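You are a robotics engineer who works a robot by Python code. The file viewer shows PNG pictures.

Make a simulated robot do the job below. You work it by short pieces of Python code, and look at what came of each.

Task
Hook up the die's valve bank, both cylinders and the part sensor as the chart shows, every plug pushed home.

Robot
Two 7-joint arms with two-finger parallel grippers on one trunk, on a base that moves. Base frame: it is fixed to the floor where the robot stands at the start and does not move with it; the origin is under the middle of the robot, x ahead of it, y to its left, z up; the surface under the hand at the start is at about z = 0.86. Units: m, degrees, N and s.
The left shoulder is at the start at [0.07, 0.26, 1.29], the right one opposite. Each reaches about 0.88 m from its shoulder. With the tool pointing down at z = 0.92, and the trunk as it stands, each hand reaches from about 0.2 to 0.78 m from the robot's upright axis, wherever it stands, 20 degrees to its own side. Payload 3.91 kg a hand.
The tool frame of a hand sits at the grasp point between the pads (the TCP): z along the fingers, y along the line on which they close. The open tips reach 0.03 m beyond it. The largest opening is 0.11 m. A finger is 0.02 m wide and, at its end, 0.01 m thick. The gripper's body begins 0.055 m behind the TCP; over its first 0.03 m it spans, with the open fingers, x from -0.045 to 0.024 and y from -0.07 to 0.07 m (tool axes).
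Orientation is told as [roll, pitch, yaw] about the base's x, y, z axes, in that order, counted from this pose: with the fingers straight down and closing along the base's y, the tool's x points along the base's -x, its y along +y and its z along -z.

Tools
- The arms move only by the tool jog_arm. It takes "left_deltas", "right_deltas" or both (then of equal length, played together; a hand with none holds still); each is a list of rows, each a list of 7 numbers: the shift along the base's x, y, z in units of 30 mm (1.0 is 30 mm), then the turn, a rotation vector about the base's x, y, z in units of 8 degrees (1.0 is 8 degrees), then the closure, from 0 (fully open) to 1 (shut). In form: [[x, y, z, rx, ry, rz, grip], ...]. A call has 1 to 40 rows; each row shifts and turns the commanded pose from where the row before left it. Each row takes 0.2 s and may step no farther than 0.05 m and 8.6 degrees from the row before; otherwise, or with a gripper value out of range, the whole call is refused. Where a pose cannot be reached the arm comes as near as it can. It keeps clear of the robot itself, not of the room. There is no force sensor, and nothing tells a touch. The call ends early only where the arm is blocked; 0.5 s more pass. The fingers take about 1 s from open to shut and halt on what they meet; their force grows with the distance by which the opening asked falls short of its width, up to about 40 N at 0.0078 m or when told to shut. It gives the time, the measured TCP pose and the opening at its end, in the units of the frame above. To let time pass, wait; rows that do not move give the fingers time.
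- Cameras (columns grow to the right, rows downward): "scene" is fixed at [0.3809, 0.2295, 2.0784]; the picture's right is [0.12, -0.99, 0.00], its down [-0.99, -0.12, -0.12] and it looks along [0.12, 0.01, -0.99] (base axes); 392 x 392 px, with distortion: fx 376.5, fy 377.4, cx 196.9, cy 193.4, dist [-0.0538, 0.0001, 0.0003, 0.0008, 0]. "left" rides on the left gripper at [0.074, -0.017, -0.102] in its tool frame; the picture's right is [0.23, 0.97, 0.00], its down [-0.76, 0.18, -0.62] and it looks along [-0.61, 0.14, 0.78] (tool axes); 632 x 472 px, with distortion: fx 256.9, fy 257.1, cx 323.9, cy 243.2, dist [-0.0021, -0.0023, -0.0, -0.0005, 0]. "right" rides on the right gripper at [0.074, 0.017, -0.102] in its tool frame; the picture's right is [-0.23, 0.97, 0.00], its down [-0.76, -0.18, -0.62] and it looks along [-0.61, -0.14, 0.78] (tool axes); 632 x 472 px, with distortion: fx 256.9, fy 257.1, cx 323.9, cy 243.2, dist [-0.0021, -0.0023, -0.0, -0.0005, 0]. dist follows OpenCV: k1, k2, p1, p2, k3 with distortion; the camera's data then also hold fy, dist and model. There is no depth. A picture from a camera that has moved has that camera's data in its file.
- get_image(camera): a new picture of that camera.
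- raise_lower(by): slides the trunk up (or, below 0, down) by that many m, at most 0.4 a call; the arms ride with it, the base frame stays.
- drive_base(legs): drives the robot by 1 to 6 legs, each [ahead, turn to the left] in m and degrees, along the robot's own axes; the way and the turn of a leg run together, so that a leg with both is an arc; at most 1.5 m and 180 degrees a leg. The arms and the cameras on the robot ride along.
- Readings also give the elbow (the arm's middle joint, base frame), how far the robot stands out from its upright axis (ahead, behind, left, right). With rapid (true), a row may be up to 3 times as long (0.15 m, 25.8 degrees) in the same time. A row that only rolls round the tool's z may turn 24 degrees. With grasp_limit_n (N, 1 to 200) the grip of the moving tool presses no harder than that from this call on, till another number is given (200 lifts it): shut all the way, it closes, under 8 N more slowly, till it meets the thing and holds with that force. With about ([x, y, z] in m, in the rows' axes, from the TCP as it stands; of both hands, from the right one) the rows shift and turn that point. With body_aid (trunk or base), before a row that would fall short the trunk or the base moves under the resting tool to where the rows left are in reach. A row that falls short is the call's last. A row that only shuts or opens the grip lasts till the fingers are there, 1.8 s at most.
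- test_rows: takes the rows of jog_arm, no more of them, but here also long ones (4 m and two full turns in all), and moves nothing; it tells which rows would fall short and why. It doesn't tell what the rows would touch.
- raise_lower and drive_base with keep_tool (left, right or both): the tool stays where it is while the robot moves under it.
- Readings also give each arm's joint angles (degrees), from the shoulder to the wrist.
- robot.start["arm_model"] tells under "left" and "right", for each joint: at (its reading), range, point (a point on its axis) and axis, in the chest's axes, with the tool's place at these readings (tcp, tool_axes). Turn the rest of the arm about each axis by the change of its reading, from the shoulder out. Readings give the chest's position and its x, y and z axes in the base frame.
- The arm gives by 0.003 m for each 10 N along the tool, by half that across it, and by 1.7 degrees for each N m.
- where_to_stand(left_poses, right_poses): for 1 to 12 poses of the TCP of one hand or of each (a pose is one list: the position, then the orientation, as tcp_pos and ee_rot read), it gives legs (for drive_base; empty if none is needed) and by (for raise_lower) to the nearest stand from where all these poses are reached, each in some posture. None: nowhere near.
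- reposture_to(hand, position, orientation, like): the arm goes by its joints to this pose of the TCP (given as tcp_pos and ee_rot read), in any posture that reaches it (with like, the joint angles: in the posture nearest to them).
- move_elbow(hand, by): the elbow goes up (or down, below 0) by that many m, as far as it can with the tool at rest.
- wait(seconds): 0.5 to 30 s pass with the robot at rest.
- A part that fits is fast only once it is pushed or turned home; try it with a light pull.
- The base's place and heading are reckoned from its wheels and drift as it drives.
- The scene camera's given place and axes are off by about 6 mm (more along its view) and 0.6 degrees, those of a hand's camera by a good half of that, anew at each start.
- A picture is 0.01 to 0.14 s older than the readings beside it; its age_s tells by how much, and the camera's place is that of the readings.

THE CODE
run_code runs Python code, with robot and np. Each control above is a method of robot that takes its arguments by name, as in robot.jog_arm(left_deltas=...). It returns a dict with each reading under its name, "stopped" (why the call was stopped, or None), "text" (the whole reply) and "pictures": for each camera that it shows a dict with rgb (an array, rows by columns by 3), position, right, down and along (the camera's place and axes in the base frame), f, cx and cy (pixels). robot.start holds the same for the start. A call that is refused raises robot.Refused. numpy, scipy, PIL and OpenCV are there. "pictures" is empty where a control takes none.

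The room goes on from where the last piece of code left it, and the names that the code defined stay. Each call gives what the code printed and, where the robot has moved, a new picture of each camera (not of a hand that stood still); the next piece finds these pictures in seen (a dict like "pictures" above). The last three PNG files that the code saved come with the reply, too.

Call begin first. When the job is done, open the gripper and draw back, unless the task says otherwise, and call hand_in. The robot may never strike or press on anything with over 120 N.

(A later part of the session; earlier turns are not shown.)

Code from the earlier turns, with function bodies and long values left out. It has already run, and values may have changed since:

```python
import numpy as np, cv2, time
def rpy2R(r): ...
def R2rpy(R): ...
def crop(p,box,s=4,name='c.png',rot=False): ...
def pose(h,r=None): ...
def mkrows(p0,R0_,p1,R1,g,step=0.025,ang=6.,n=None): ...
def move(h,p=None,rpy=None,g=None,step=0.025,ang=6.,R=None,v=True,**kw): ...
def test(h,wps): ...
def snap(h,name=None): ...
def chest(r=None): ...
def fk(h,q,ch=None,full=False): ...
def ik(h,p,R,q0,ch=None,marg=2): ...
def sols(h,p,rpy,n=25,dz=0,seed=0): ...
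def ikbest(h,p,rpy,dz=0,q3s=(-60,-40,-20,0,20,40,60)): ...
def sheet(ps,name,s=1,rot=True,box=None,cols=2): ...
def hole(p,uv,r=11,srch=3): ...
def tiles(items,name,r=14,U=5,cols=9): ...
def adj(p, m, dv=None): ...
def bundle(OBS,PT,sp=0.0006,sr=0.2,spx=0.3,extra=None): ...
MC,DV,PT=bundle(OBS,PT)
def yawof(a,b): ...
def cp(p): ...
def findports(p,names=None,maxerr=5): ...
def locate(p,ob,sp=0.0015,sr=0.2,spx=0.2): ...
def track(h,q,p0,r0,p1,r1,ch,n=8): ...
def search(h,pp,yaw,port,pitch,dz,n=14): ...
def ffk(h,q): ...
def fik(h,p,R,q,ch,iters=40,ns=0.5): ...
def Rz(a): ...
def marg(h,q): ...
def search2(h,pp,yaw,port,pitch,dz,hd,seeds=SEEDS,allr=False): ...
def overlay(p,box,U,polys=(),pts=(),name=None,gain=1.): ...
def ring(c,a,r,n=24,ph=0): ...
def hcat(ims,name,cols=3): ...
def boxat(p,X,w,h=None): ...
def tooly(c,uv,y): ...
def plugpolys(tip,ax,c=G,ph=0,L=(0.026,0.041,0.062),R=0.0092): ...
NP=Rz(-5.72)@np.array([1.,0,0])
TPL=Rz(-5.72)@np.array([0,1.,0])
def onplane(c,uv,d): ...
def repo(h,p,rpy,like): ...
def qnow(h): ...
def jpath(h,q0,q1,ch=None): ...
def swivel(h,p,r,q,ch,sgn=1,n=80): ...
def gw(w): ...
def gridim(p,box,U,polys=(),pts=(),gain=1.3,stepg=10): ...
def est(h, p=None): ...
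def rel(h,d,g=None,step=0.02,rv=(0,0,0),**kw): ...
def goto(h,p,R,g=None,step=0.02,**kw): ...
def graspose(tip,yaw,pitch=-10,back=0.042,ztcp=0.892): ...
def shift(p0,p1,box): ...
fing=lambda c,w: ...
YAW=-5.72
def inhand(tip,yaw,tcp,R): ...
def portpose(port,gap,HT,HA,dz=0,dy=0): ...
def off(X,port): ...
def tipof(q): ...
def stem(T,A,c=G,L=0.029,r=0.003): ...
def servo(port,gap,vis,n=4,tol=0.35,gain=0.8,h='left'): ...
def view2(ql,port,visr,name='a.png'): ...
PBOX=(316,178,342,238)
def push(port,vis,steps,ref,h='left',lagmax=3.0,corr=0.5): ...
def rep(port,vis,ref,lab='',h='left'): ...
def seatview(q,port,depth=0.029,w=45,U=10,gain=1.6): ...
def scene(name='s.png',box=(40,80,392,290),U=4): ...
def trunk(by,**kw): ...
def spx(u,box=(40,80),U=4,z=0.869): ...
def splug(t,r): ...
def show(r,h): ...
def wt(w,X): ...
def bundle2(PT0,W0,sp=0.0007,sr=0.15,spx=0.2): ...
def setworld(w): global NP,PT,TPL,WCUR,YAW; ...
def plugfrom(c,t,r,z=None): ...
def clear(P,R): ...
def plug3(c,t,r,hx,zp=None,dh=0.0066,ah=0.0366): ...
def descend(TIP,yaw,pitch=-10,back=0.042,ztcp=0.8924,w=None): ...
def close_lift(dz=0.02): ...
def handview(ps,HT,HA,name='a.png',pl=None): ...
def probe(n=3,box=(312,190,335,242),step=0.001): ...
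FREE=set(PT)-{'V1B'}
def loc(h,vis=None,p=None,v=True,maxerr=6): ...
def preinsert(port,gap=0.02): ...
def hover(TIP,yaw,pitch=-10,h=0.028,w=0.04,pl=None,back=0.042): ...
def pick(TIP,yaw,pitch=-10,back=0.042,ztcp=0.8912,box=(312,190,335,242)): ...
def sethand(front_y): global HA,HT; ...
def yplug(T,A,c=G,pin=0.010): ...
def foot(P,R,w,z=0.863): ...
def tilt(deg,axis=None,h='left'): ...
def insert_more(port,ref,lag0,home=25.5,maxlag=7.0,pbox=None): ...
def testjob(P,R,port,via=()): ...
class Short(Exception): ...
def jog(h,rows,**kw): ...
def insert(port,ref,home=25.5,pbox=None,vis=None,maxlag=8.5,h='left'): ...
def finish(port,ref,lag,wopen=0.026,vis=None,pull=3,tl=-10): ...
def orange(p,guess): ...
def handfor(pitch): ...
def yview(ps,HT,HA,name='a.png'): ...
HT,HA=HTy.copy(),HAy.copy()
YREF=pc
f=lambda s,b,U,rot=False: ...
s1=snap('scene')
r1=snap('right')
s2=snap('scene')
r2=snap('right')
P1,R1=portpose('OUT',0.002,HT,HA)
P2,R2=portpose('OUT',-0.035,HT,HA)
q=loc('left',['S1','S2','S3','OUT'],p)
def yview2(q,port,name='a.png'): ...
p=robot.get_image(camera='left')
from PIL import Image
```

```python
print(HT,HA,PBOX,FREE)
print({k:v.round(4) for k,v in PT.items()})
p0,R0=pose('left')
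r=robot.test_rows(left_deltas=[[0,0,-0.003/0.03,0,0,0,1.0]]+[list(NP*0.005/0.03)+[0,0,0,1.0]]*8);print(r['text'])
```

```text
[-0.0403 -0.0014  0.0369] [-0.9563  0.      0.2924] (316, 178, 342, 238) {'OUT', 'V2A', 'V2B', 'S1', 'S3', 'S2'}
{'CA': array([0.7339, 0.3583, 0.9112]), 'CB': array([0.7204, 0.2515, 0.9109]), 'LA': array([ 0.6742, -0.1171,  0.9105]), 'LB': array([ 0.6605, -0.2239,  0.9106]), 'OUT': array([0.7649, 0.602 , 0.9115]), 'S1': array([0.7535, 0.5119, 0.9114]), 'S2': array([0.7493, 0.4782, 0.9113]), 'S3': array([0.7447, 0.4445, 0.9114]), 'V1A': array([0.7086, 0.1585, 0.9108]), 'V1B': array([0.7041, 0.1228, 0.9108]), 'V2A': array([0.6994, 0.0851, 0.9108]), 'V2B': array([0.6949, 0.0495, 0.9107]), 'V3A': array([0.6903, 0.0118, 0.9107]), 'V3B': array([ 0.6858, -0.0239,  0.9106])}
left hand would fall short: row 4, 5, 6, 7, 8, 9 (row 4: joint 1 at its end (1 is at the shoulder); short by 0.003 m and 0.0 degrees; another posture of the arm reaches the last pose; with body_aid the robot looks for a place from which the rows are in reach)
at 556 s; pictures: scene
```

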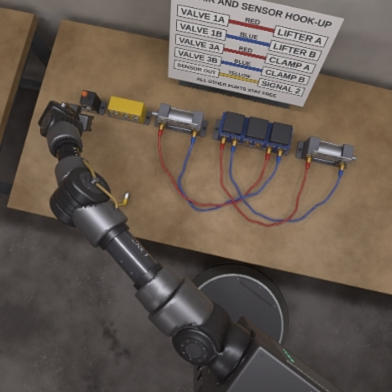

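```python
np.set_printoptions(suppress=True,linewidth=160,precision=3)
p0,R0=pose('left');pe=p0+0.035*NP+[0,0,-0.003];rp=(0,-17,YAW)
for dz in [0,0.04,0.08,-0.04,-0.08,-0.12]:
    c,Rc=chest();ch=(c+[0,0,dz],Rc)
    q,ok,el=fik('left',pe,rpy2R(rp),qnow('left'),ch,60,0)
    print('dz',dz,q.round(1),ok,el)
    if ok:
        for s in(1,-1):
            o=swivel('left',pe,rp,q,ch,s,40);print(o[::6].round(2))
```

```text
dz 0 [-16.2  85.2 -45.4  42.6  24.2  30.2 105.8] True [0.395 0.503 1.223]
[[-19.01  85.09 -41.53  42.85  23.11  30.38 104.75   0.39   0.5    1.22]
 [-33.93  83.78 -18.62  44.61  14.61  31.58  96.48   0.39   0.51   1.22]
 [-40.26  80.69   1.3   45.72  -0.28  32.35  82.48   0.38   0.51   1.21]
 [-34.26  76.73  12.99  43.73 -19.34  30.99  64.44   0.37   0.51   1.2 ]
 [-22.5   73.57  19.48  37.65 -37.04  26.9   46.1    0.38   0.5    1.18]
 [ -7.94  71.95  22.66  27.09 -50.99  20.74  28.13   0.4    0.49   1.17]
 [  9.82  72.95  13.4   12.89 -57.22  19.85  15.87   0.42   0.47   1.18]]
[[ -13.39   85.28  -49.2    42.27   25.23   29.98  106.88    0.4     0.5     1.22]
 [   3.93   85.35  -72.17   40.37   30.93   28.68  112.74    0.4     0.5     1.22]
 [  20.57   84.61  -95.19   37.69   37.02   26.89  119.36    0.41    0.49    1.22]
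 [  32.7    82.31 -117.46   32.14   45.78   23.38  129.96    0.41    0.49    1.21]
 [  27.73   77.28 -126.77   18.41   56.1    18.35  146.59    0.41    0.48    1.18]
 [  14.97   71.97 -108.37    5.03   56.48   27.35  149.37    0.4     0.47    1.14]]
dz 0.04 [-14.6  75.5 -17.4  36.2  -6.5  35.5  73.1] True [0.386 0.495 1.213]
[[-14.63  75.08 -14.75  35.86  -9.49  35.38  70.09   0.39   0.49   1.21]
 [ -8.75  72.41  -3.74  30.29 -27.44  33.82  51.17   0.39   0.49   1.2 ]
 [  6.55  71.04  -6.74  17.85 -40.28  33.98  35.2    0.42   0.47   1.2 ]
 [ 23.05  69.83 -26.07   5.6  -41.02  41.47  33.37   0.45   0.44   1.2 ]]
[[-14.41  75.95 -20.23  36.43  -3.66  35.57  75.94   0.39   0.5    1.21]
 [ -8.39  77.67 -39.86  35.54  11.57  35.26  91.2    0.39   0.49   1.22]
 [  1.72  77.72 -61.25  31.95  24.01  34.19 104.22   0.4    0.49   1.21]
 [ 10.9   75.33 -81.41  24.19  35.87  33.09 118.03   0.41   0.48   1.2 ]
 [ 12.83  67.09 -82.97   5.46  41.02  41.56 125.82   0.41   0.45   1.15]]
dz 0.08 [ 11.5  67.4 -40.4  14.5  -8.3  45.6  67.4] True [0.42  0.448 1.204]
[[ 13.58  66.75 -41.09  12.24 -10.14  46.69  65.39   0.42   0.44   1.2 ]
 [ 18.44  63.39 -54.34   3.77   1.5   51.94  78.1    0.43   0.42   1.18]
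 [ 10.45  67.32 -52.    15.12   7.51  45.38  84.61   0.41   0.45   1.2 ]
 [ 12.34  67.12 -40.54  13.61  -9.26  46.04  66.38   0.42   0.45   1.2 ]
 [ 18.78  63.46 -53.43   3.71  -0.28  51.99  76.14   0.43   0.42   1.18]
 [ 11.06  66.95 -53.53  14.12   8.81  45.8   86.03   0.41   0.45   1.2 ]
 [ 11.25  67.42 -40.5   14.8   -7.93  45.51  67.84   0.42   0.45   1.2 ]]
[[ 10.1   67.75 -41.23  16.05  -5.61  45.02  70.38   0.42   0.45   1.2 ]
 [ 12.22  66.21 -55.55  12.15  10.23  46.73  87.61   0.42   0.44   1.19]
 [ 19.03  63.69 -51.93   3.95  -2.8   51.81  73.38   0.43   0.42   1.19]
 [ 10.82  67.54 -40.64  15.26  -7.23  45.32  68.61   0.42   0.45   1.2 ]
 [ 11.39  66.75 -54.2   13.58   9.33  46.04  86.61   0.41   0.45   1.19]
 [ 18.88  63.51 -52.99   3.74  -1.06  51.96  75.3    0.43   0.42   1.19]
 [ 11.78  67.28 -40.45  14.22  -8.66  45.76  67.04   0.42   0.45   1.2 ]]
dz -0.04 [ -0.9  91.9 -69.9  47.3  32.5  26.4 115.4] True [0.401 0.504 1.224]
[[ -4.6   91.92 -66.61  47.13  32.9   26.3  115.86   0.4    0.5    1.22]
 [-26.98  92.1  -47.02  46.23  35.56  25.43 118.51   0.4    0.5    1.22]
 [-49.66  92.68 -28.18  44.89  39.08  24.11 122.12   0.41   0.5    1.22]]
[[   2.84   91.91  -73.18   47.4    32.06   26.55  115.04    0.4     0.5     1.22]
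 [  25.19   92.07  -92.79   48.18   29.36   27.31  112.43    0.4     0.51    1.22]
 [  47.81   92.58 -111.79   49.12   25.7    28.18  108.96    0.39    0.51    1.22]
 [  70.82   93.83 -128.62   50.42   19.24   29.39  103.      0.39    0.51    1.22]
 [  92.94   96.41 -139.44   51.81    7.01   30.65   92.06    0.37    0.52    1.22]
 [ 112.24   99.75 -143.53   51.62   -9.68   30.48   77.37    0.36    0.52    1.2 ]
 [ 129.82  102.96 -144.35   48.74  -27.21   27.85   61.4     0.36    0.52    1.18]]
dz -0.08 [ 13.8  97.6 -80.5  53.5  28.1  27.2 113. ] True [0.392 0.509 1.221]
[[  9.9   97.62 -78.31  53.12  29.78  26.81 114.45   0.39   0.51   1.22]
 [-13.28  97.8  -64.99  50.36  39.28  23.68 123.24   0.41   0.5    1.22]
 [-36.45  98.59 -52.79  46.56  48.65  19.03 132.66   0.42   0.49   1.21]
 [-59.14 100.18 -43.87  41.13  58.2   11.56 143.7    0.43   0.48   1.2 ]]
[[  17.6    97.68  -82.75   53.87   26.47   27.62  111.49    0.39    0.51    1.22]
 [  40.55   98.2   -95.54   55.63   15.7    29.49  102.18    0.38    0.52    1.22]
 [  63.07   99.18 -106.8    56.51    3.3    30.4    91.77    0.36    0.52    1.21]
 [  84.92  100.52 -115.95   56.11  -10.75   30.01   80.03    0.35    0.53    1.19]
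 [ 106.01  102.1  -122.89   53.99  -25.82   27.78   67.11    0.35    0.53    1.17]
 [ 126.36  103.82 -127.55   49.78  -40.87   23.03   53.25    0.35    0.53    1.15]
 [ 145.79  105.64 -129.28   43.35  -54.66   14.8    38.66    0.36    0.52    1.12]]
dz -0.12 [ 22.1 102.6 -81.2  58.4  19.9  29.4 108.1] True [0.377 0.515 1.211]
[[ 18.6  102.61 -80.01  58.    22.45  28.99 110.18   0.38   0.51   1.21]
 [ -2.85 102.77 -72.73  54.83  36.95  25.24 122.51   0.4    0.5    1.21]
 [-24.46 103.25 -66.07  50.12  50.19  19.09 134.82   0.42   0.49   1.21]
 [-45.76 104.23 -61.54  43.92  61.83   9.58 147.35   0.44   0.47   1.2 ]
 [-65.46 105.83 -61.78  36.74  70.94  -4.6  160.14   0.45   0.46   1.18]]
[[  25.69  102.6   -82.43   58.71   17.39   29.78  106.04    0.37    0.52    1.21]
 [  46.83  102.61  -89.62   59.73    1.82   30.91   93.55    0.36    0.53    1.2 ]
 [  67.93  102.66  -96.74   59.08  -13.85   30.21   81.02    0.35    0.53    1.18]
 [  89.18  102.77 -103.89   56.78  -28.98   27.6    68.56    0.34    0.53    1.15]
 [ 110.64  103.1  -110.82   52.89  -43.07   22.83   56.16    0.35    0.53    1.13]
 [ 132.1   103.82 -116.51   47.43  -55.77   15.24   43.66    0.36    0.52    1.11]
 [ 152.78  105.07 -118.96   40.58  -66.47    3.65   30.88    0.37    0.51    1.09]]
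at 556 s; pictures: none, as the robot has not moved
```

```python
c,Rc=chest();pb=p0-0.02*NP
def simpath(seq,q):
    for (p,hd,dz) in seq:
        ch=(c+[0,0,dz],Rz(hd)@Rc);q,ok,el=fik('left',p,rpy2R(rp),q,ch,20,0);print(p.round(3),hd,dz,q.round(1),ok)
    return q
print('turn');q=simpath([(p0-s*NP,0,0) for s in(0.01,0.02)]+[(pb,h,0) for h in np.arange(2.5,31,2.5)]+[(pb+s*NP,30,0) for s in (0.02,0.04,0.055)],qnow('left'))
print('lower');q=simpath([(pb,0,-d) for d in np.arange(0.02,0.17,0.02)]+[(pb+s*NP,0,-0.16) for s in (0.02,0.04,0.055)],qnow('left'))
```

```text
turn
[0.705 0.613 0.939] 0 0 [ -6.   90.2 -79.4  48.7  45.8  18.  121.2] True
[0.695 0.614 0.939] 0 0 [ -7.6  90.8 -81.   50.2  48.5  15.8 122.2] True
[0.695 0.614 0.939] 2.5 0 [ -2.7  91.6 -75.   54.3  38.7  19.5 113.4] True
[0.695 0.614 0.939] 5.0 0 [  1.7  91.2 -68.6  57.2  28.2  22.  104.7] True
[0.695 0.614 0.939] 7.5 0 [  6.4  89.9 -62.4  59.   17.   23.5  95.8] True
[0.695 0.614 0.939] 10.0 0 [ 12.   87.4 -57.   59.6   5.3  23.9  86.7] True
[0.695 0.614 0.939] 12.5 0 [ 19.   84.1 -53.5  58.9  -5.8  23.4  77.9] True
[0.695 0.614 0.939] 15.0 0 [ 26.9  80.3 -52.4  57.4 -15.2  22.2  70.3] True
[0.695 0.614 0.939] 17.5 0 [ 34.5  76.3 -53.1  55.2 -22.2  20.7  64.4] True
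[0.695 0.614 0.939] 20.0 0 [ 41.3  72.3 -54.8  52.6 -27.2  19.5  59.8] True
[0.695 0.614 0.939] 22.5 0 [ 47.2  68.2 -56.9  49.6 -30.9  18.6  56.3] True
[0.695 0.614 0.939] 25.0 0 [ 52.3  64.  -59.2  46.2 -33.5  18.1  53.4] True
[0.695 0.614 0.939] 27.5 0 [ 56.8  59.6 -61.7  42.3 -35.4  18.2  51. ] True
[0.695 0.614 0.939] 30.0 0 [ 60.8  54.8 -64.5  37.7 -36.8  19.   48.9] True
[0.715 0.612 0.939] 30 0 [ 66.3  48.4 -70.5  24.4 -37.4  24.9  46.4] True
[0.735 0.609 0.939] 30 0 [ 70.4  41.2 -94.2  12.2 -23.1  39.2  64.4] True
[0.749 0.607 0.939] 30 0 [  69.5   39.  -115.5    9.4    0.1   44.    92.6] False
lower
[0.695 0.614 0.939] 0 -0.02 [  3.6  94.1 -91.2  53.9  47.6  16.1 121.3] True
[0.695 0.614 0.939] 0 -0.04 [  3.6  97.  -90.8  56.8  47.2  16.3 121.1] True
[0.695 0.614 0.939] 0 -0.06 [  3.5  99.9 -90.4  59.3  47.   16.7 121.2] True
[0.695 0.614 0.939] 0 -0.08 [  3.4 102.6 -90.   61.4  46.9  17.2 121.6] True
[0.695 0.614 0.939] 0 -0.1 [  3.2 105.1 -89.8  63.2  46.9  17.8 122.2] True
[0.695 0.614 0.939] 0 -0.12000000000000001 [  3.2 107.6 -89.5  64.6  47.   18.5 123. ] True
[0.695 0.614 0.939] 0 -0.13999999999999999 [  3.2 109.9 -89.3  65.7  47.1  19.4 123.8] True
[0.695 0.614 0.939] 0 -0.16 [  3.3 112.1 -89.1  66.6  47.2  20.4 124.9] True
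[0.715 0.612 0.939] 0 -0.16 [  1.5 110.7 -84.3  63.3  44.2  22.2 125.5] True
[0.735 0.609 0.939] 0 -0.16 [ -0.5 109.  -78.8  59.8  41.1  24.4 125.8] True
[0.749 0.607 0.939] 0 -0.16 [ -2.4 107.7 -74.2  56.9  38.4  26.4 125.7] True
at 556 s; pictures: none, as the robot has not moved
```

```python
r=rel('left',-0.025*NP+[0,0,0.008],step=0.008);show(r,'left');print(qnow('left'))
r=trunk(-0.12,keep_tool='both');print(r['text'])
r=robot.test_rows(left_deltas=[[0,0,-0.011/0.03,0,0,0,1.0]]+[list(NP*0.008/0.03)+[0,0,0,1.0]]*8);print(r['text'])
```

```text
left t=556.8 pos [0.689 0.615 0.944] rot [0.0, -16.8, -7.4] w 0.0153 q [-18.8, 96.8, -33.2, 52.8, -27.4, 32.8, 100.6] 
[-18.8  96.8 -33.2  52.8 -27.4  32.8 100.6]
left t=559.2 pos [0.69  0.616 0.945] rot [0.0, -16.8, -7.4] w 0.0153 q [-1.4, 109.8, -48.9, 59.8, -30.7, 39.1, 103.5] 
chest [0.0006, 0.0002, 1.1623]
time: 559.2
left_tcp_pos: [0.6898, 0.6157, 0.9448]
left_ee_rot: [0.0, -16.8, -7.4]
left_gripper_width: 0.0153
left_joint angles: [-1.4, 109.8, -48.9, 59.8, -30.7, 39.1, 103.5]
left_elbow: [0.403, 0.4853, 1.2674]
right_tcp_pos: [0.1549, -0.5279, 1.1008]
right_ee_rot: [0.0, -40.1, 67.8]
right_gripper_width: 0.11
right_joint angles: [129.4, 71.0, -109.0, 109.1, -78.3, 52.1, 40.1]
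right_elbow: [-0.1482, -0.6211, 1.2473]
trunk travel left (down, up): [-0.67, 0.27]
robot x, y, heading: [0.0025, 0.004, -31.1]
stands out: [0.485, 0.284, 0.938, 0.682]
chest position: [0.0006, 0.0002, 1.1623]
chest axes: [[0.8546, -0.5193, -0.0001], [0.5193, 0.8546, -0.0001], [0.0001, 0.0, 1.0]]
every row is in reach
at 559 s; pictures: scene, left
```

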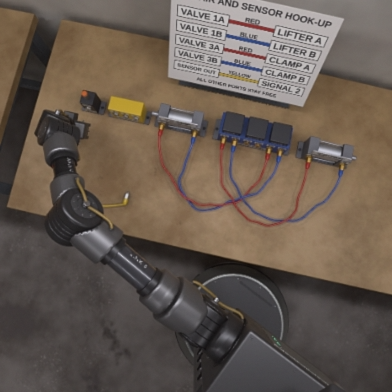

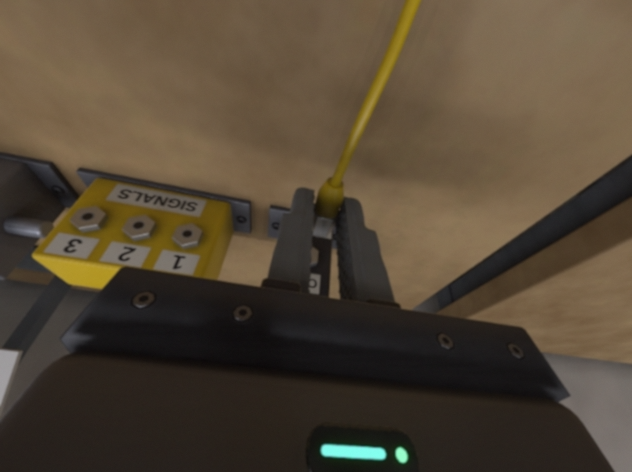

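```python
VS=['S1','S2','S3']
q=loc('left',VS,maxerr=9);T,A=tipof(q);o=off(T,'OUT');print(o)
rel('left',((0-o[0])*NP-o[1]*TPL+[0,0,-o[2]+1])/1000,step=0.008)
q=loc('left',VS,maxerr=9);T,A=tipof(q);print(off(T,'OUT'),qnow('left'))
yview2(q,'OUT')
```

```text
left loc ['S1', 'S2', 'S3'] dv mm [ 1.3 -0.6  1.8] deg [-0.01 -0.05 -0.  ] maxres 0.17
[-25.33   1.32  11.32]
left loc ['S1', 'S2', 'S3'] dv mm [ 1.2 -0.6  1.9] deg [-0.01 -0.03 -0.03] maxres 0.21
[ 1.15 -1.71 -1.47] [-15.9 107.5 -36.4  53.4 -29.7  41.4 104.7]
at 561 s; pictures: scene, left, a.png
```

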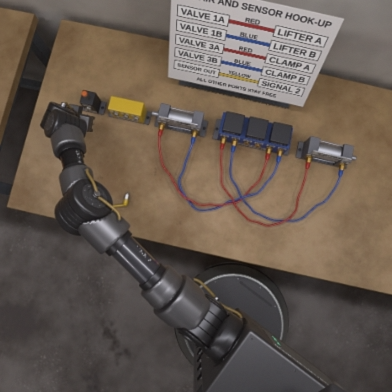

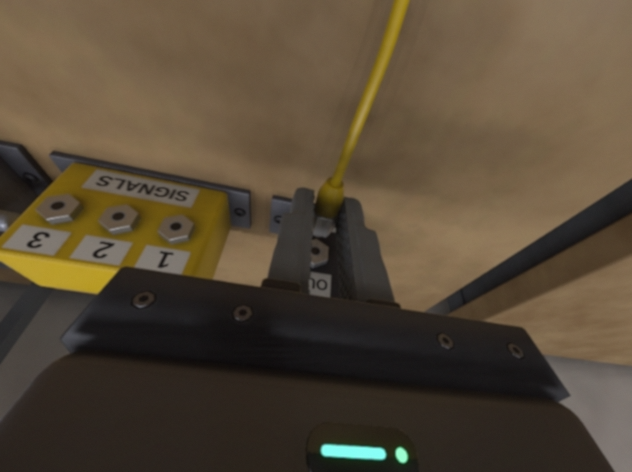

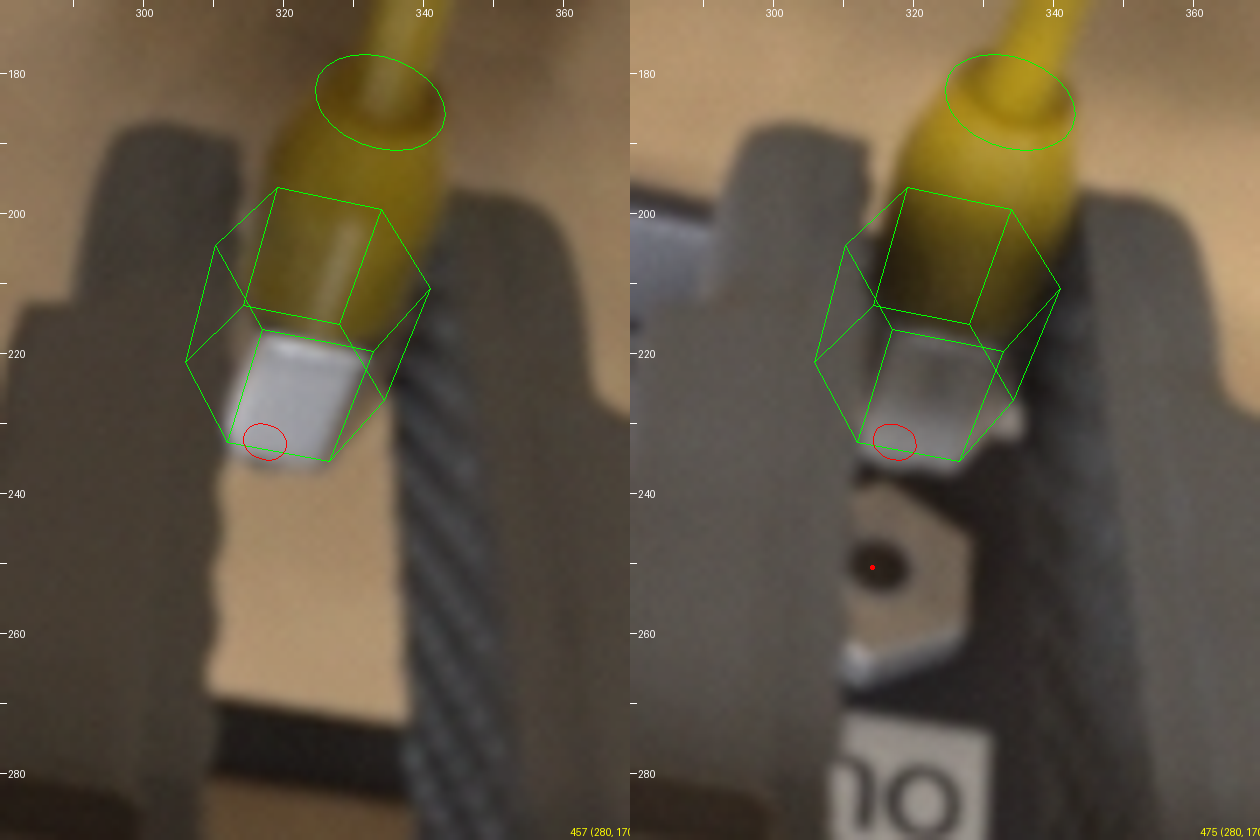

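```python
def servo2(port,depth,vis,lat=0,dz=0,n=6,tol=0.4,gain=0.7):
    for i in range(n+1):
        q=loc('left',vis,v=False,maxerr=9);T,A=tipof(q);o=off(T,port);print('tip',o,'yaw %.2f pitch %.2f'%(np.degrees(np.arctan2(A[1],A[0])),np.degrees(np.arcsin(A[2]))),len(q['ob']),'%.2f'%q['res'],qnow('left')[:3])
        e=np.array([depth,lat,dz])-o
        if i==n or (np.abs(e[1:]).max()<tol and abs(e[0])<1.5): return q
        rel('left',(e[0]*NP*(1 if abs(e[0])>1.5 else 0)+gain*e[1]*TPL+[0,0,gain*e[2]])/1000,step=0.005)
q=servo2('OUT',13,VS,lat=0.3);yview2(q,'OUT')
```

```text
tip [ 1.11 -1.68 -1.45] yaw -7.37 pitch -0.13 3 0.20 [-15.9 107.5 -36.4]
tip [13.34  0.39  1.2 ] yaw -7.52 pitch -0.19 3 0.21 [-24.  107.6 -30.8]
tip [11.38  1.58  1.27] yaw -7.32 pitch -0.18 3 0.22 [-23.6 107.5 -31.1]
tip [13.55 -0.28 -0.38] yaw -7.42 pitch -0.24 3 0.21 [-24.2 107.5 -30.5]
tip [13.3  -0.19 -0.3 ] yaw -7.42 pitch -0.23 3 0.21 [-24.2 107.5 -30.5]
tip [13.1   1.05  0.65] yaw -7.34 pitch -0.18 3 0.24 [-24.5 107.5 -30.5]
tip [13.21  1.14  0.52] yaw -7.36 pitch -0.20 3 0.23 [-24.7 107.5 -30.3]
at 564 s; pictures: scene, left, a.png
```

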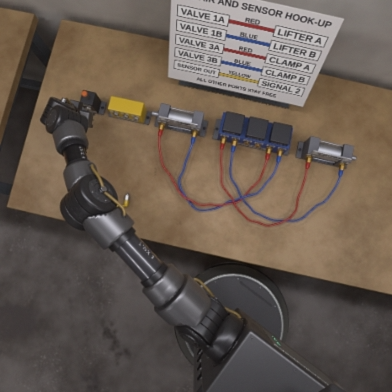

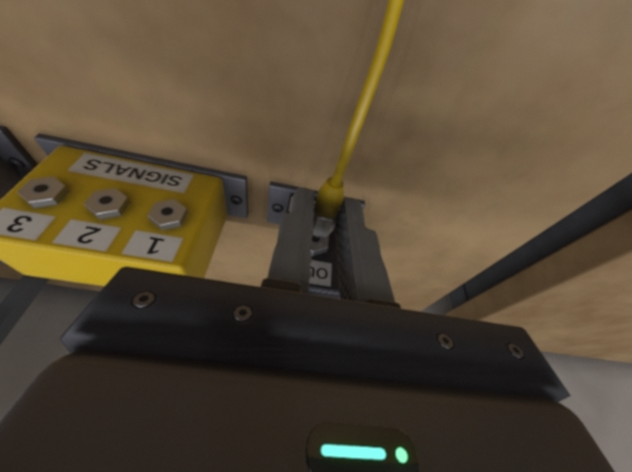

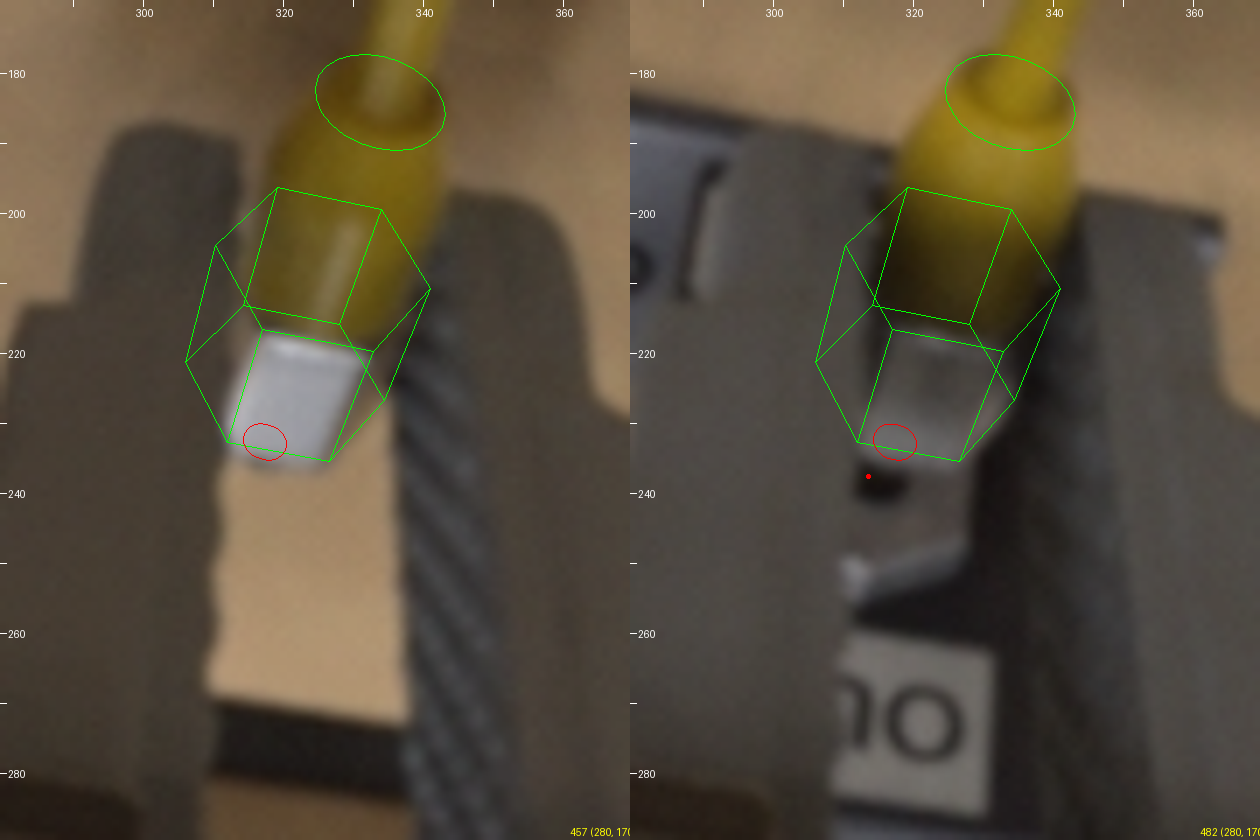

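```python
def ypush(port,vis,steps,lag0=0,lagmax=2.5):
    q=loc('left',vis,v=False,maxerr=9);o0=off(tipof(q)[0],port);cmd=0
    for s in steps:
        r=rel('left',s/1000*NP);cmd+=s
        q=loc('left',vis,v=False,maxerr=9);T,A=tipof(q);o=off(T,port);lag=lag0+cmd-(o[0]-o0[0])
        print('cmd %.1f'%cmd,'tip',o,'lag %.1f'%lag,'yaw %.2f pitch %.2f'%(np.degrees(np.arctan2(A[1],A[0])),np.degrees(np.arcsin(A[2]))),len(q['ob']),'%.2f'%q['res'],r['left_gripper_width'],r['stopped'] or '')
        if lag>lagmax: break
    return q,lag
q,lag=ypush('OUT',VS,[2,2,2,2,2]);yview2(q,'OUT')
```

```text
cmd 2.0 tip [16.01  0.62 -0.46] lag -0.8 yaw -7.40 pitch -0.23 3 0.27 0.0153 
cmd 4.0 tip [16.96  0.29  0.46] lag 0.3 yaw -7.40 pitch -0.15 3 0.22 0.0153 
cmd 6.0 tip [18.48  0.58  0.75] lag 0.7 yaw -7.30 pitch -0.28 3 0.26 0.0153 
cmd 8.0 tip [19.56  0.34  0.39] lag 1.7 yaw -7.35 pitch -0.32 3 0.23 0.0153 
cmd 10.0 tip [20.96  0.36  0.43] lag 2.3 yaw -7.41 pitch -0.38 3 0.23 0.0153
at 567 s; pictures: scene, left, a.png
```

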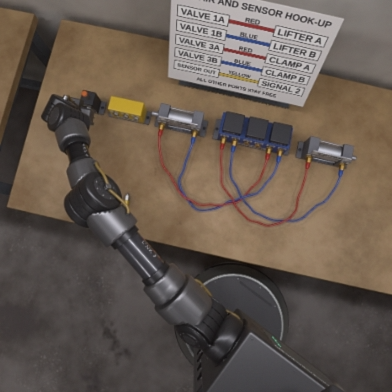

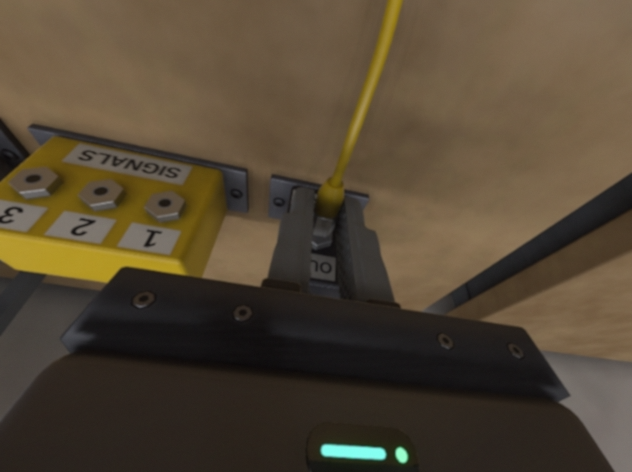

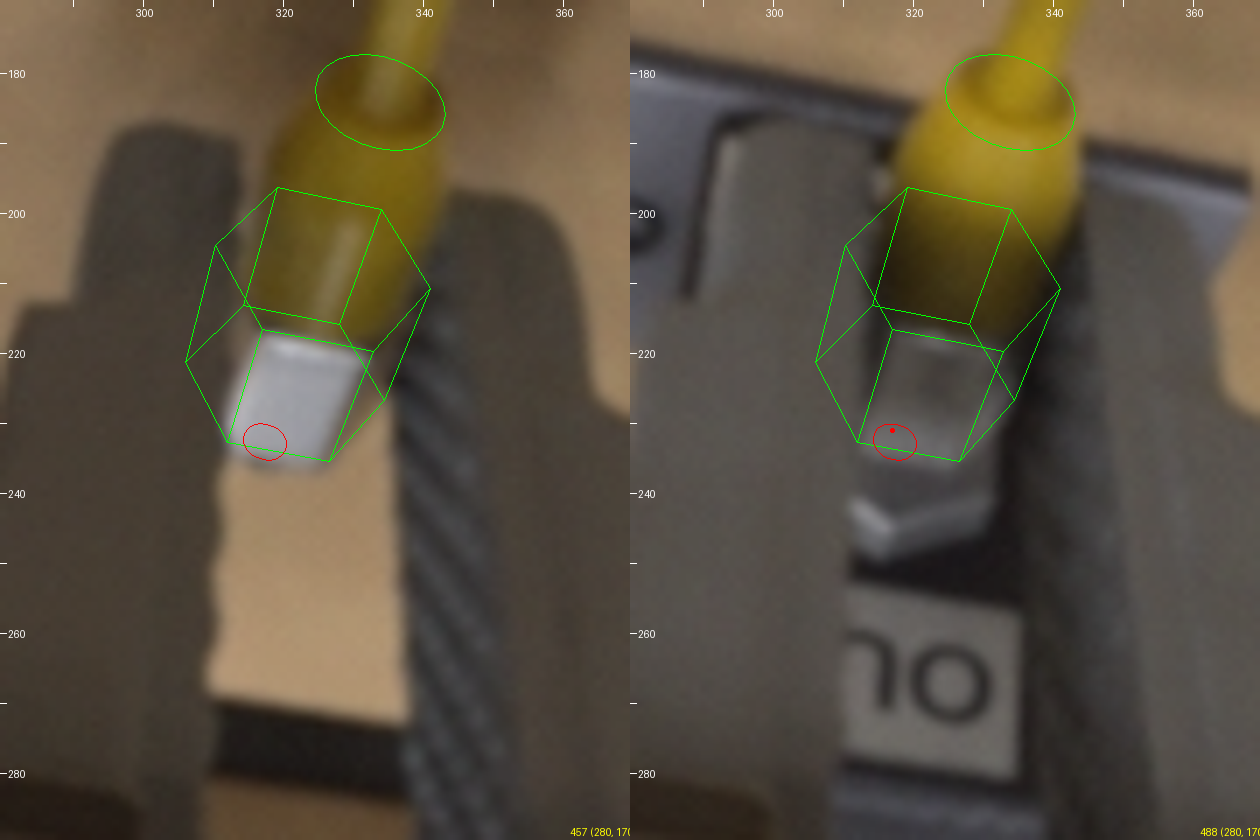

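```python
q,lag=ypush('OUT',VS,[1.5]*8,lag0=lag,lagmax=5.5);yview2(q,'OUT')
```

```text
cmd 1.5 tip [21.18  0.5   0.49] lag 3.6 yaw -7.29 pitch -0.49 3 0.23 0.0153 
cmd 3.0 tip [21.75  0.5   0.43] lag 4.5 yaw -7.31 pitch -0.63 3 0.26 0.0153 
cmd 4.5 tip [21.79  0.55  0.54] lag 6.0 yaw -7.27 pitch -0.65 3 0.25 0.0153
at 568 s; pictures: scene, a.png
```

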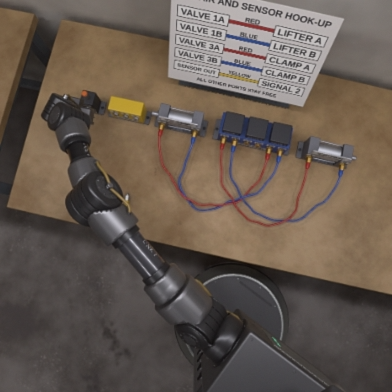

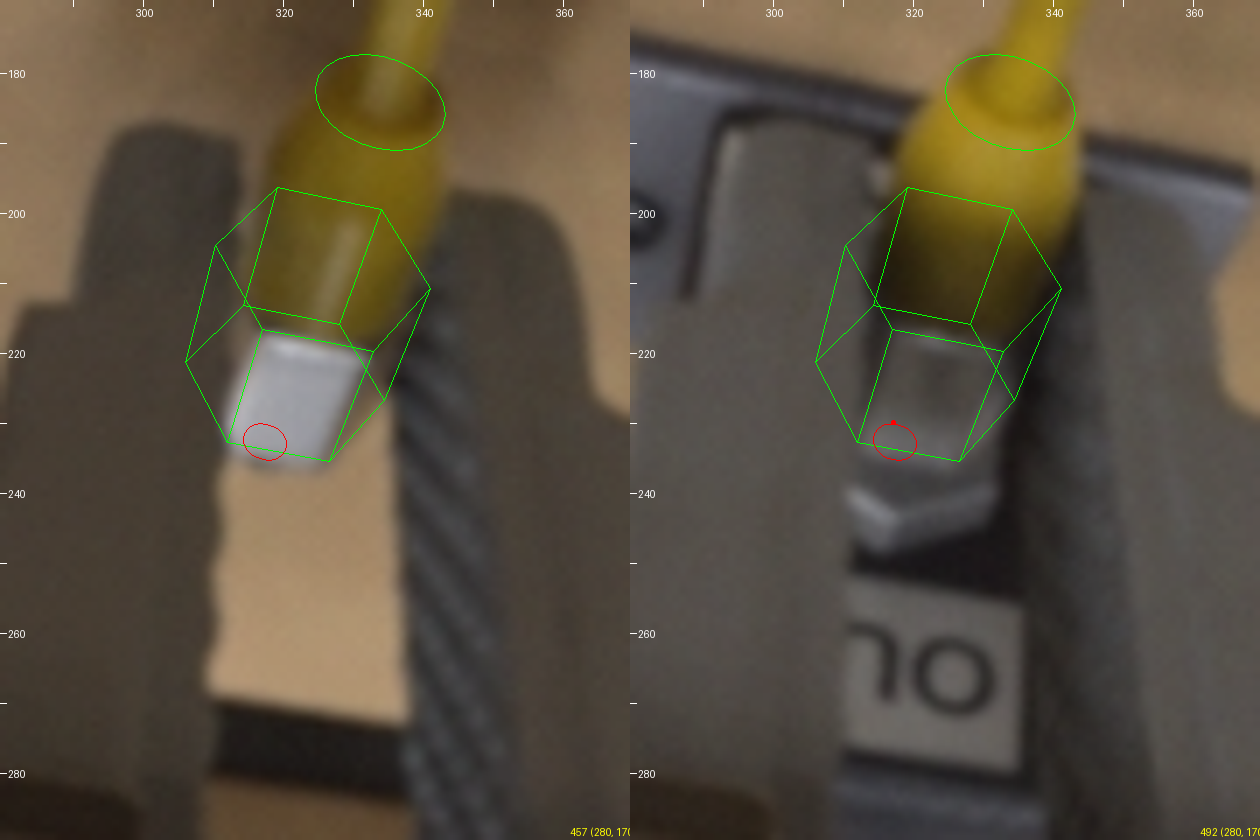

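```python
q,lag=ypush('OUT',VS,[1.0]*2,lag0=lag,lagmax=7.5);yview2(q,'OUT')
```

```text
cmd 1.0 tip [26.22  0.28  0.18] lag 2.6 yaw -7.33 pitch -0.61 3 0.26 0.0153 
cmd 2.0 tip [26.44  0.3   0.19] lag 3.4 yaw -7.27 pitch -0.58 3 0.27 0.0153
at 569 s; pictures: scene, left, a.png
```

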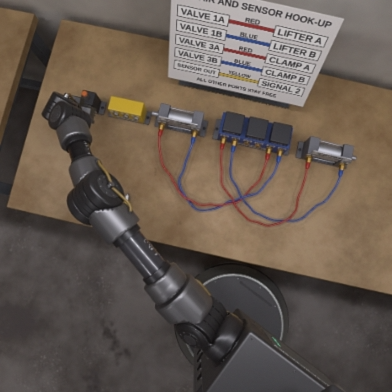

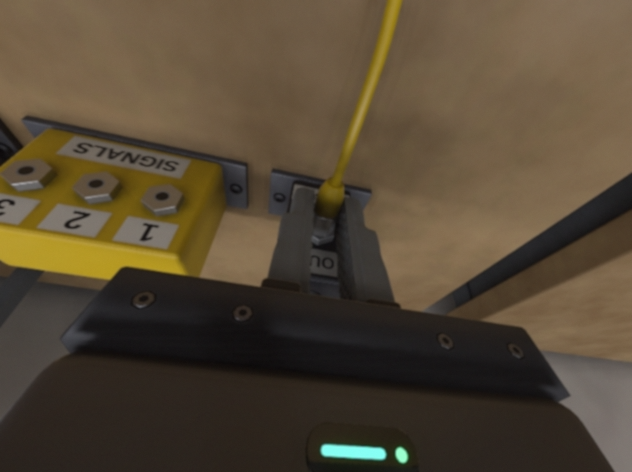

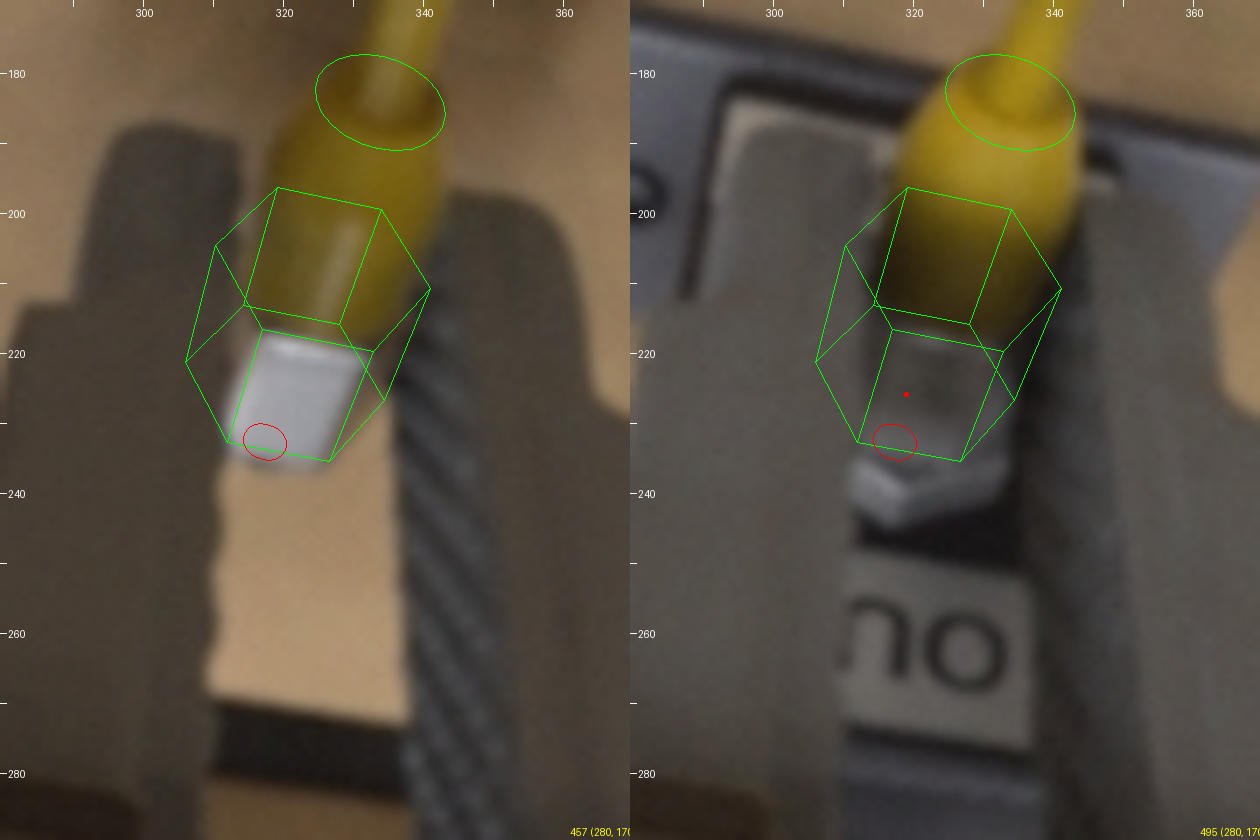

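```python
q,lag=ypush('OUT',VS,[1.3]*5,lag0=lag,lagmax=7.2);yview2(q,'OUT')
```

```text
cmd 1.3 tip [26.67  0.26  0.15] lag 4.5 yaw -7.36 pitch -0.61 3 0.30 0.0153 
cmd 2.6 tip [26.64  0.29  0.11] lag 5.8 yaw -7.25 pitch -0.84 3 0.25 0.0153 
cmd 3.9 tip [26.34  0.53  0.34] lag 7.4 yaw -7.15 pitch -0.92 3 0.31 0.0153
at 571 s; pictures: scene, a.png
```

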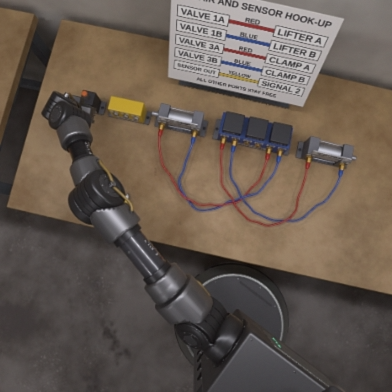

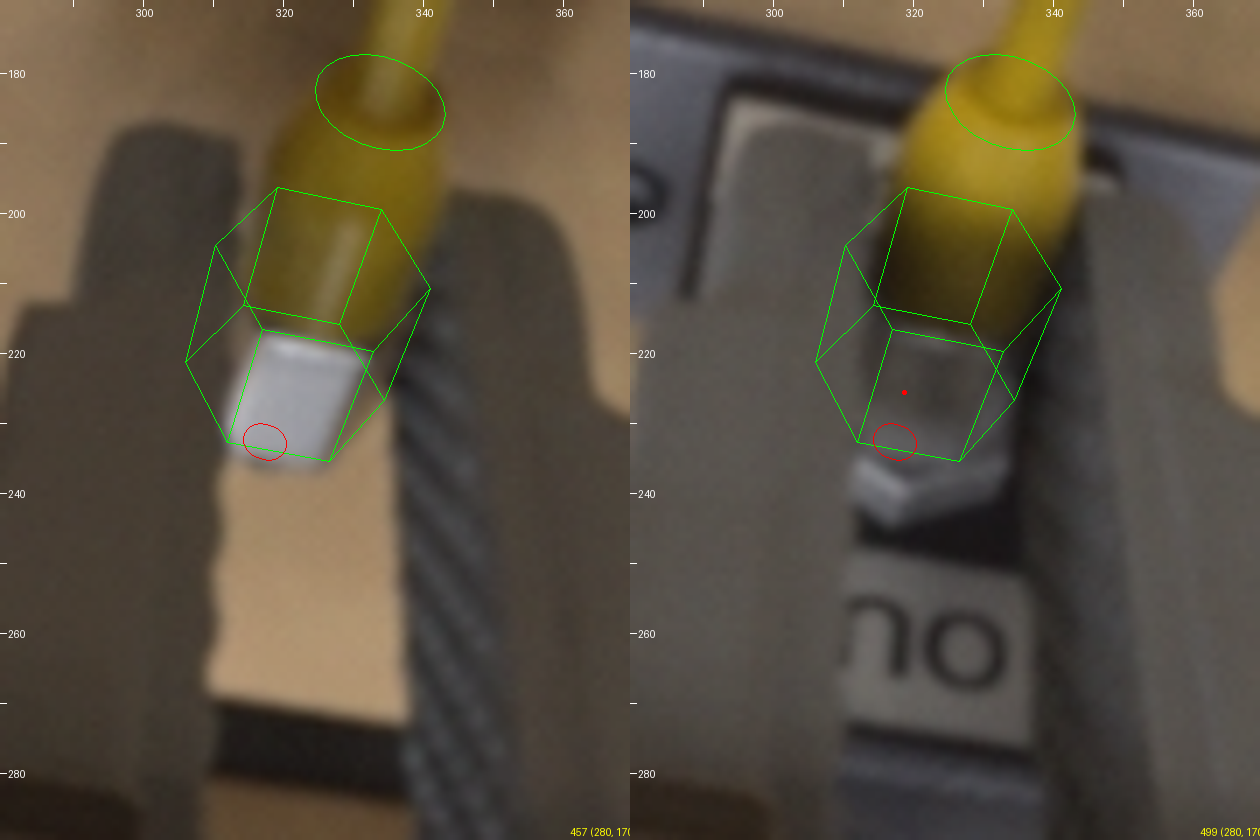

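```python
finish('OUT',YREF,lag-0.5,vis=VS,pull=2.5,tl=0)
q=loc('left',VS,maxerr=9);seatview(q,'OUT',0.028).save('a.png')
```

```text
-6.9 tip [26.58  0.3   0.33] yaw -7.27 pitch -0.25 slip (array([-3.44,  5.84]), 0.231) 3 0.0153 
-2.5 tip [26.47  0.36  0.64] yaw -7.30 pitch 0.15 slip (array([-3.39,  5.88]), 0.253) 3 0.0153 
2.5 tip [26.34  0.4   0.55] yaw -7.30 pitch -0.28 slip (array([-3.49,  5.82]), 0.236) 3 0.0153 
left t=573.9 pos [0.743 0.606 0.934] rot [0.1, -16.7, -7.4] w 0.0264 q [-34.2, 107.8, -23.9, 44.9, -25.1, 47.3, 109.0] 
left t=576.5 pos [0.712 0.612 0.983] rot [0.1, -16.9, -7.4] w 0.0264 q [-10.8, 111.4, -38.7, 53.1, -34.8, 44.8, 101.9] 
left loc ['S1', 'S2', 'S3'] dv mm [ 1.3 -0.5  1.8] deg [-0.04 -0.05 -0.02] maxres 0.15
at 577 s; pictures: scene, left, a.png
```

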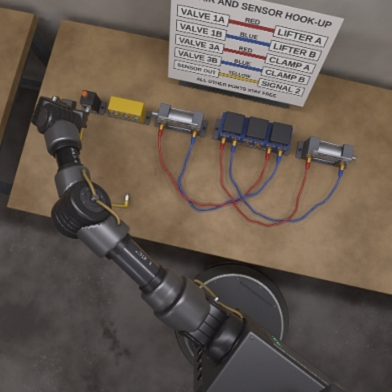

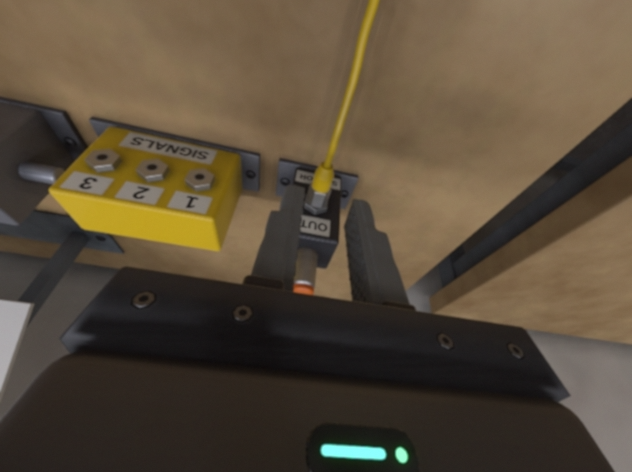

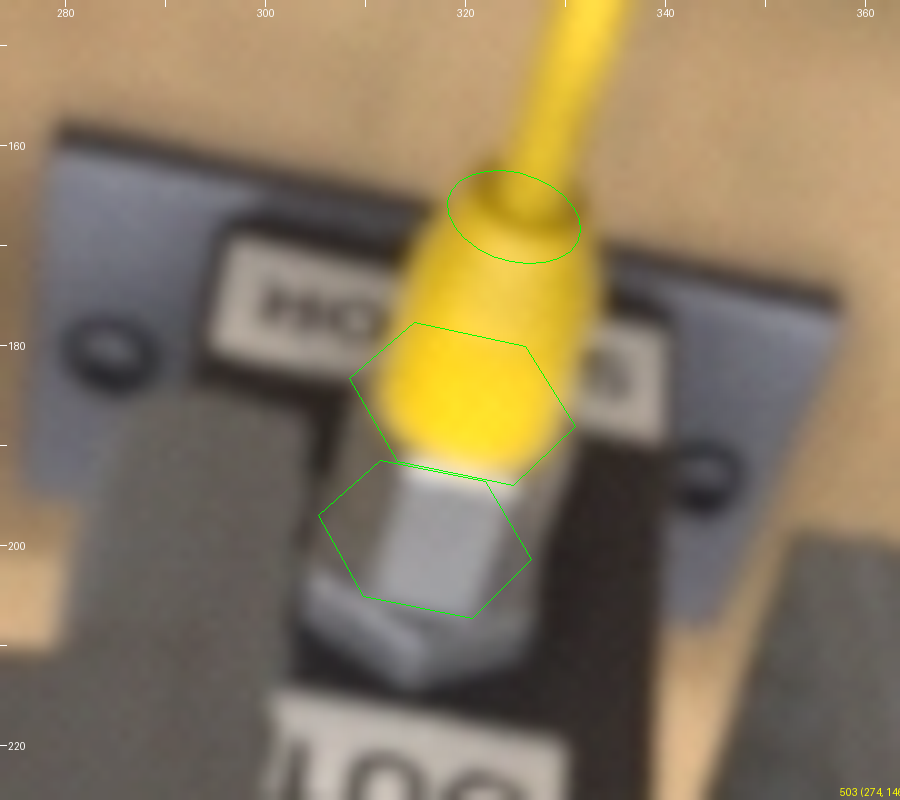

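```python
r=rel('left',(-0.03,0,0.04),step=0.02);show(r,'left')
sc=scene()
sethand(238.0);HT17,HA17=handfor(-17);HT,HA=HT17,HA17
PS2,RS2=portpose('S2',-0.033,HT,HA);print(PS2)
c,Rc=chest()
for dz in [0,0.06,0.12,0.18,0.24]:
    ch=(c+[0,0,dz],Rc);q=qnow('left');p0,_=pose('left')
    for s in np.linspace(0,1,12): q,ok,el=fik('left',p0+[0,0,dz*0]+(np.array([0.49,0.47,0.892])-p0)*s,rpy2R((0,-17,-7)),q,ch,20,0.5)
    print('chest %.2f'%(c[2]+dz),'pick',q.round(0),ok,el,marg('left',q))
    for s in np.linspace(0,1,12): q,ok,el=fik('left',np.array([0.49,0.47,0.93])*(1-s)+PS2*s,RS2,q,ch,20,0.5)
    print('      S2',q.round(0),ok,el,marg('left',q))
```

```text
left t=577.8 pos [0.683 0.614 1.024] rot [0.0, -16.9, -7.4] w 0.0264 q [2.3, 116.3, -47.2, 60.0, -39.5, 43.8, 99.5] 
Traceback (most recent call last):
  File "code137", line 4, in <module>
    PS2,RS2=portpose('S2',-0.033,HT,HA);print(PS2)
            ~~~~~~~~^^^^^^^^^^^^^^^^^^^
  File "code27", line 4, in portpose
    R=rpy2R((0,pitch,YAW));assert abs((R@HA)[2])<1e-3,(R@HA)
                                  ^^^^^^^^^^^^^^^^^^^
AssertionError: [ 0.822 -0.104  0.56 ]
at 578 s; pictures: scene, left, s.png
```

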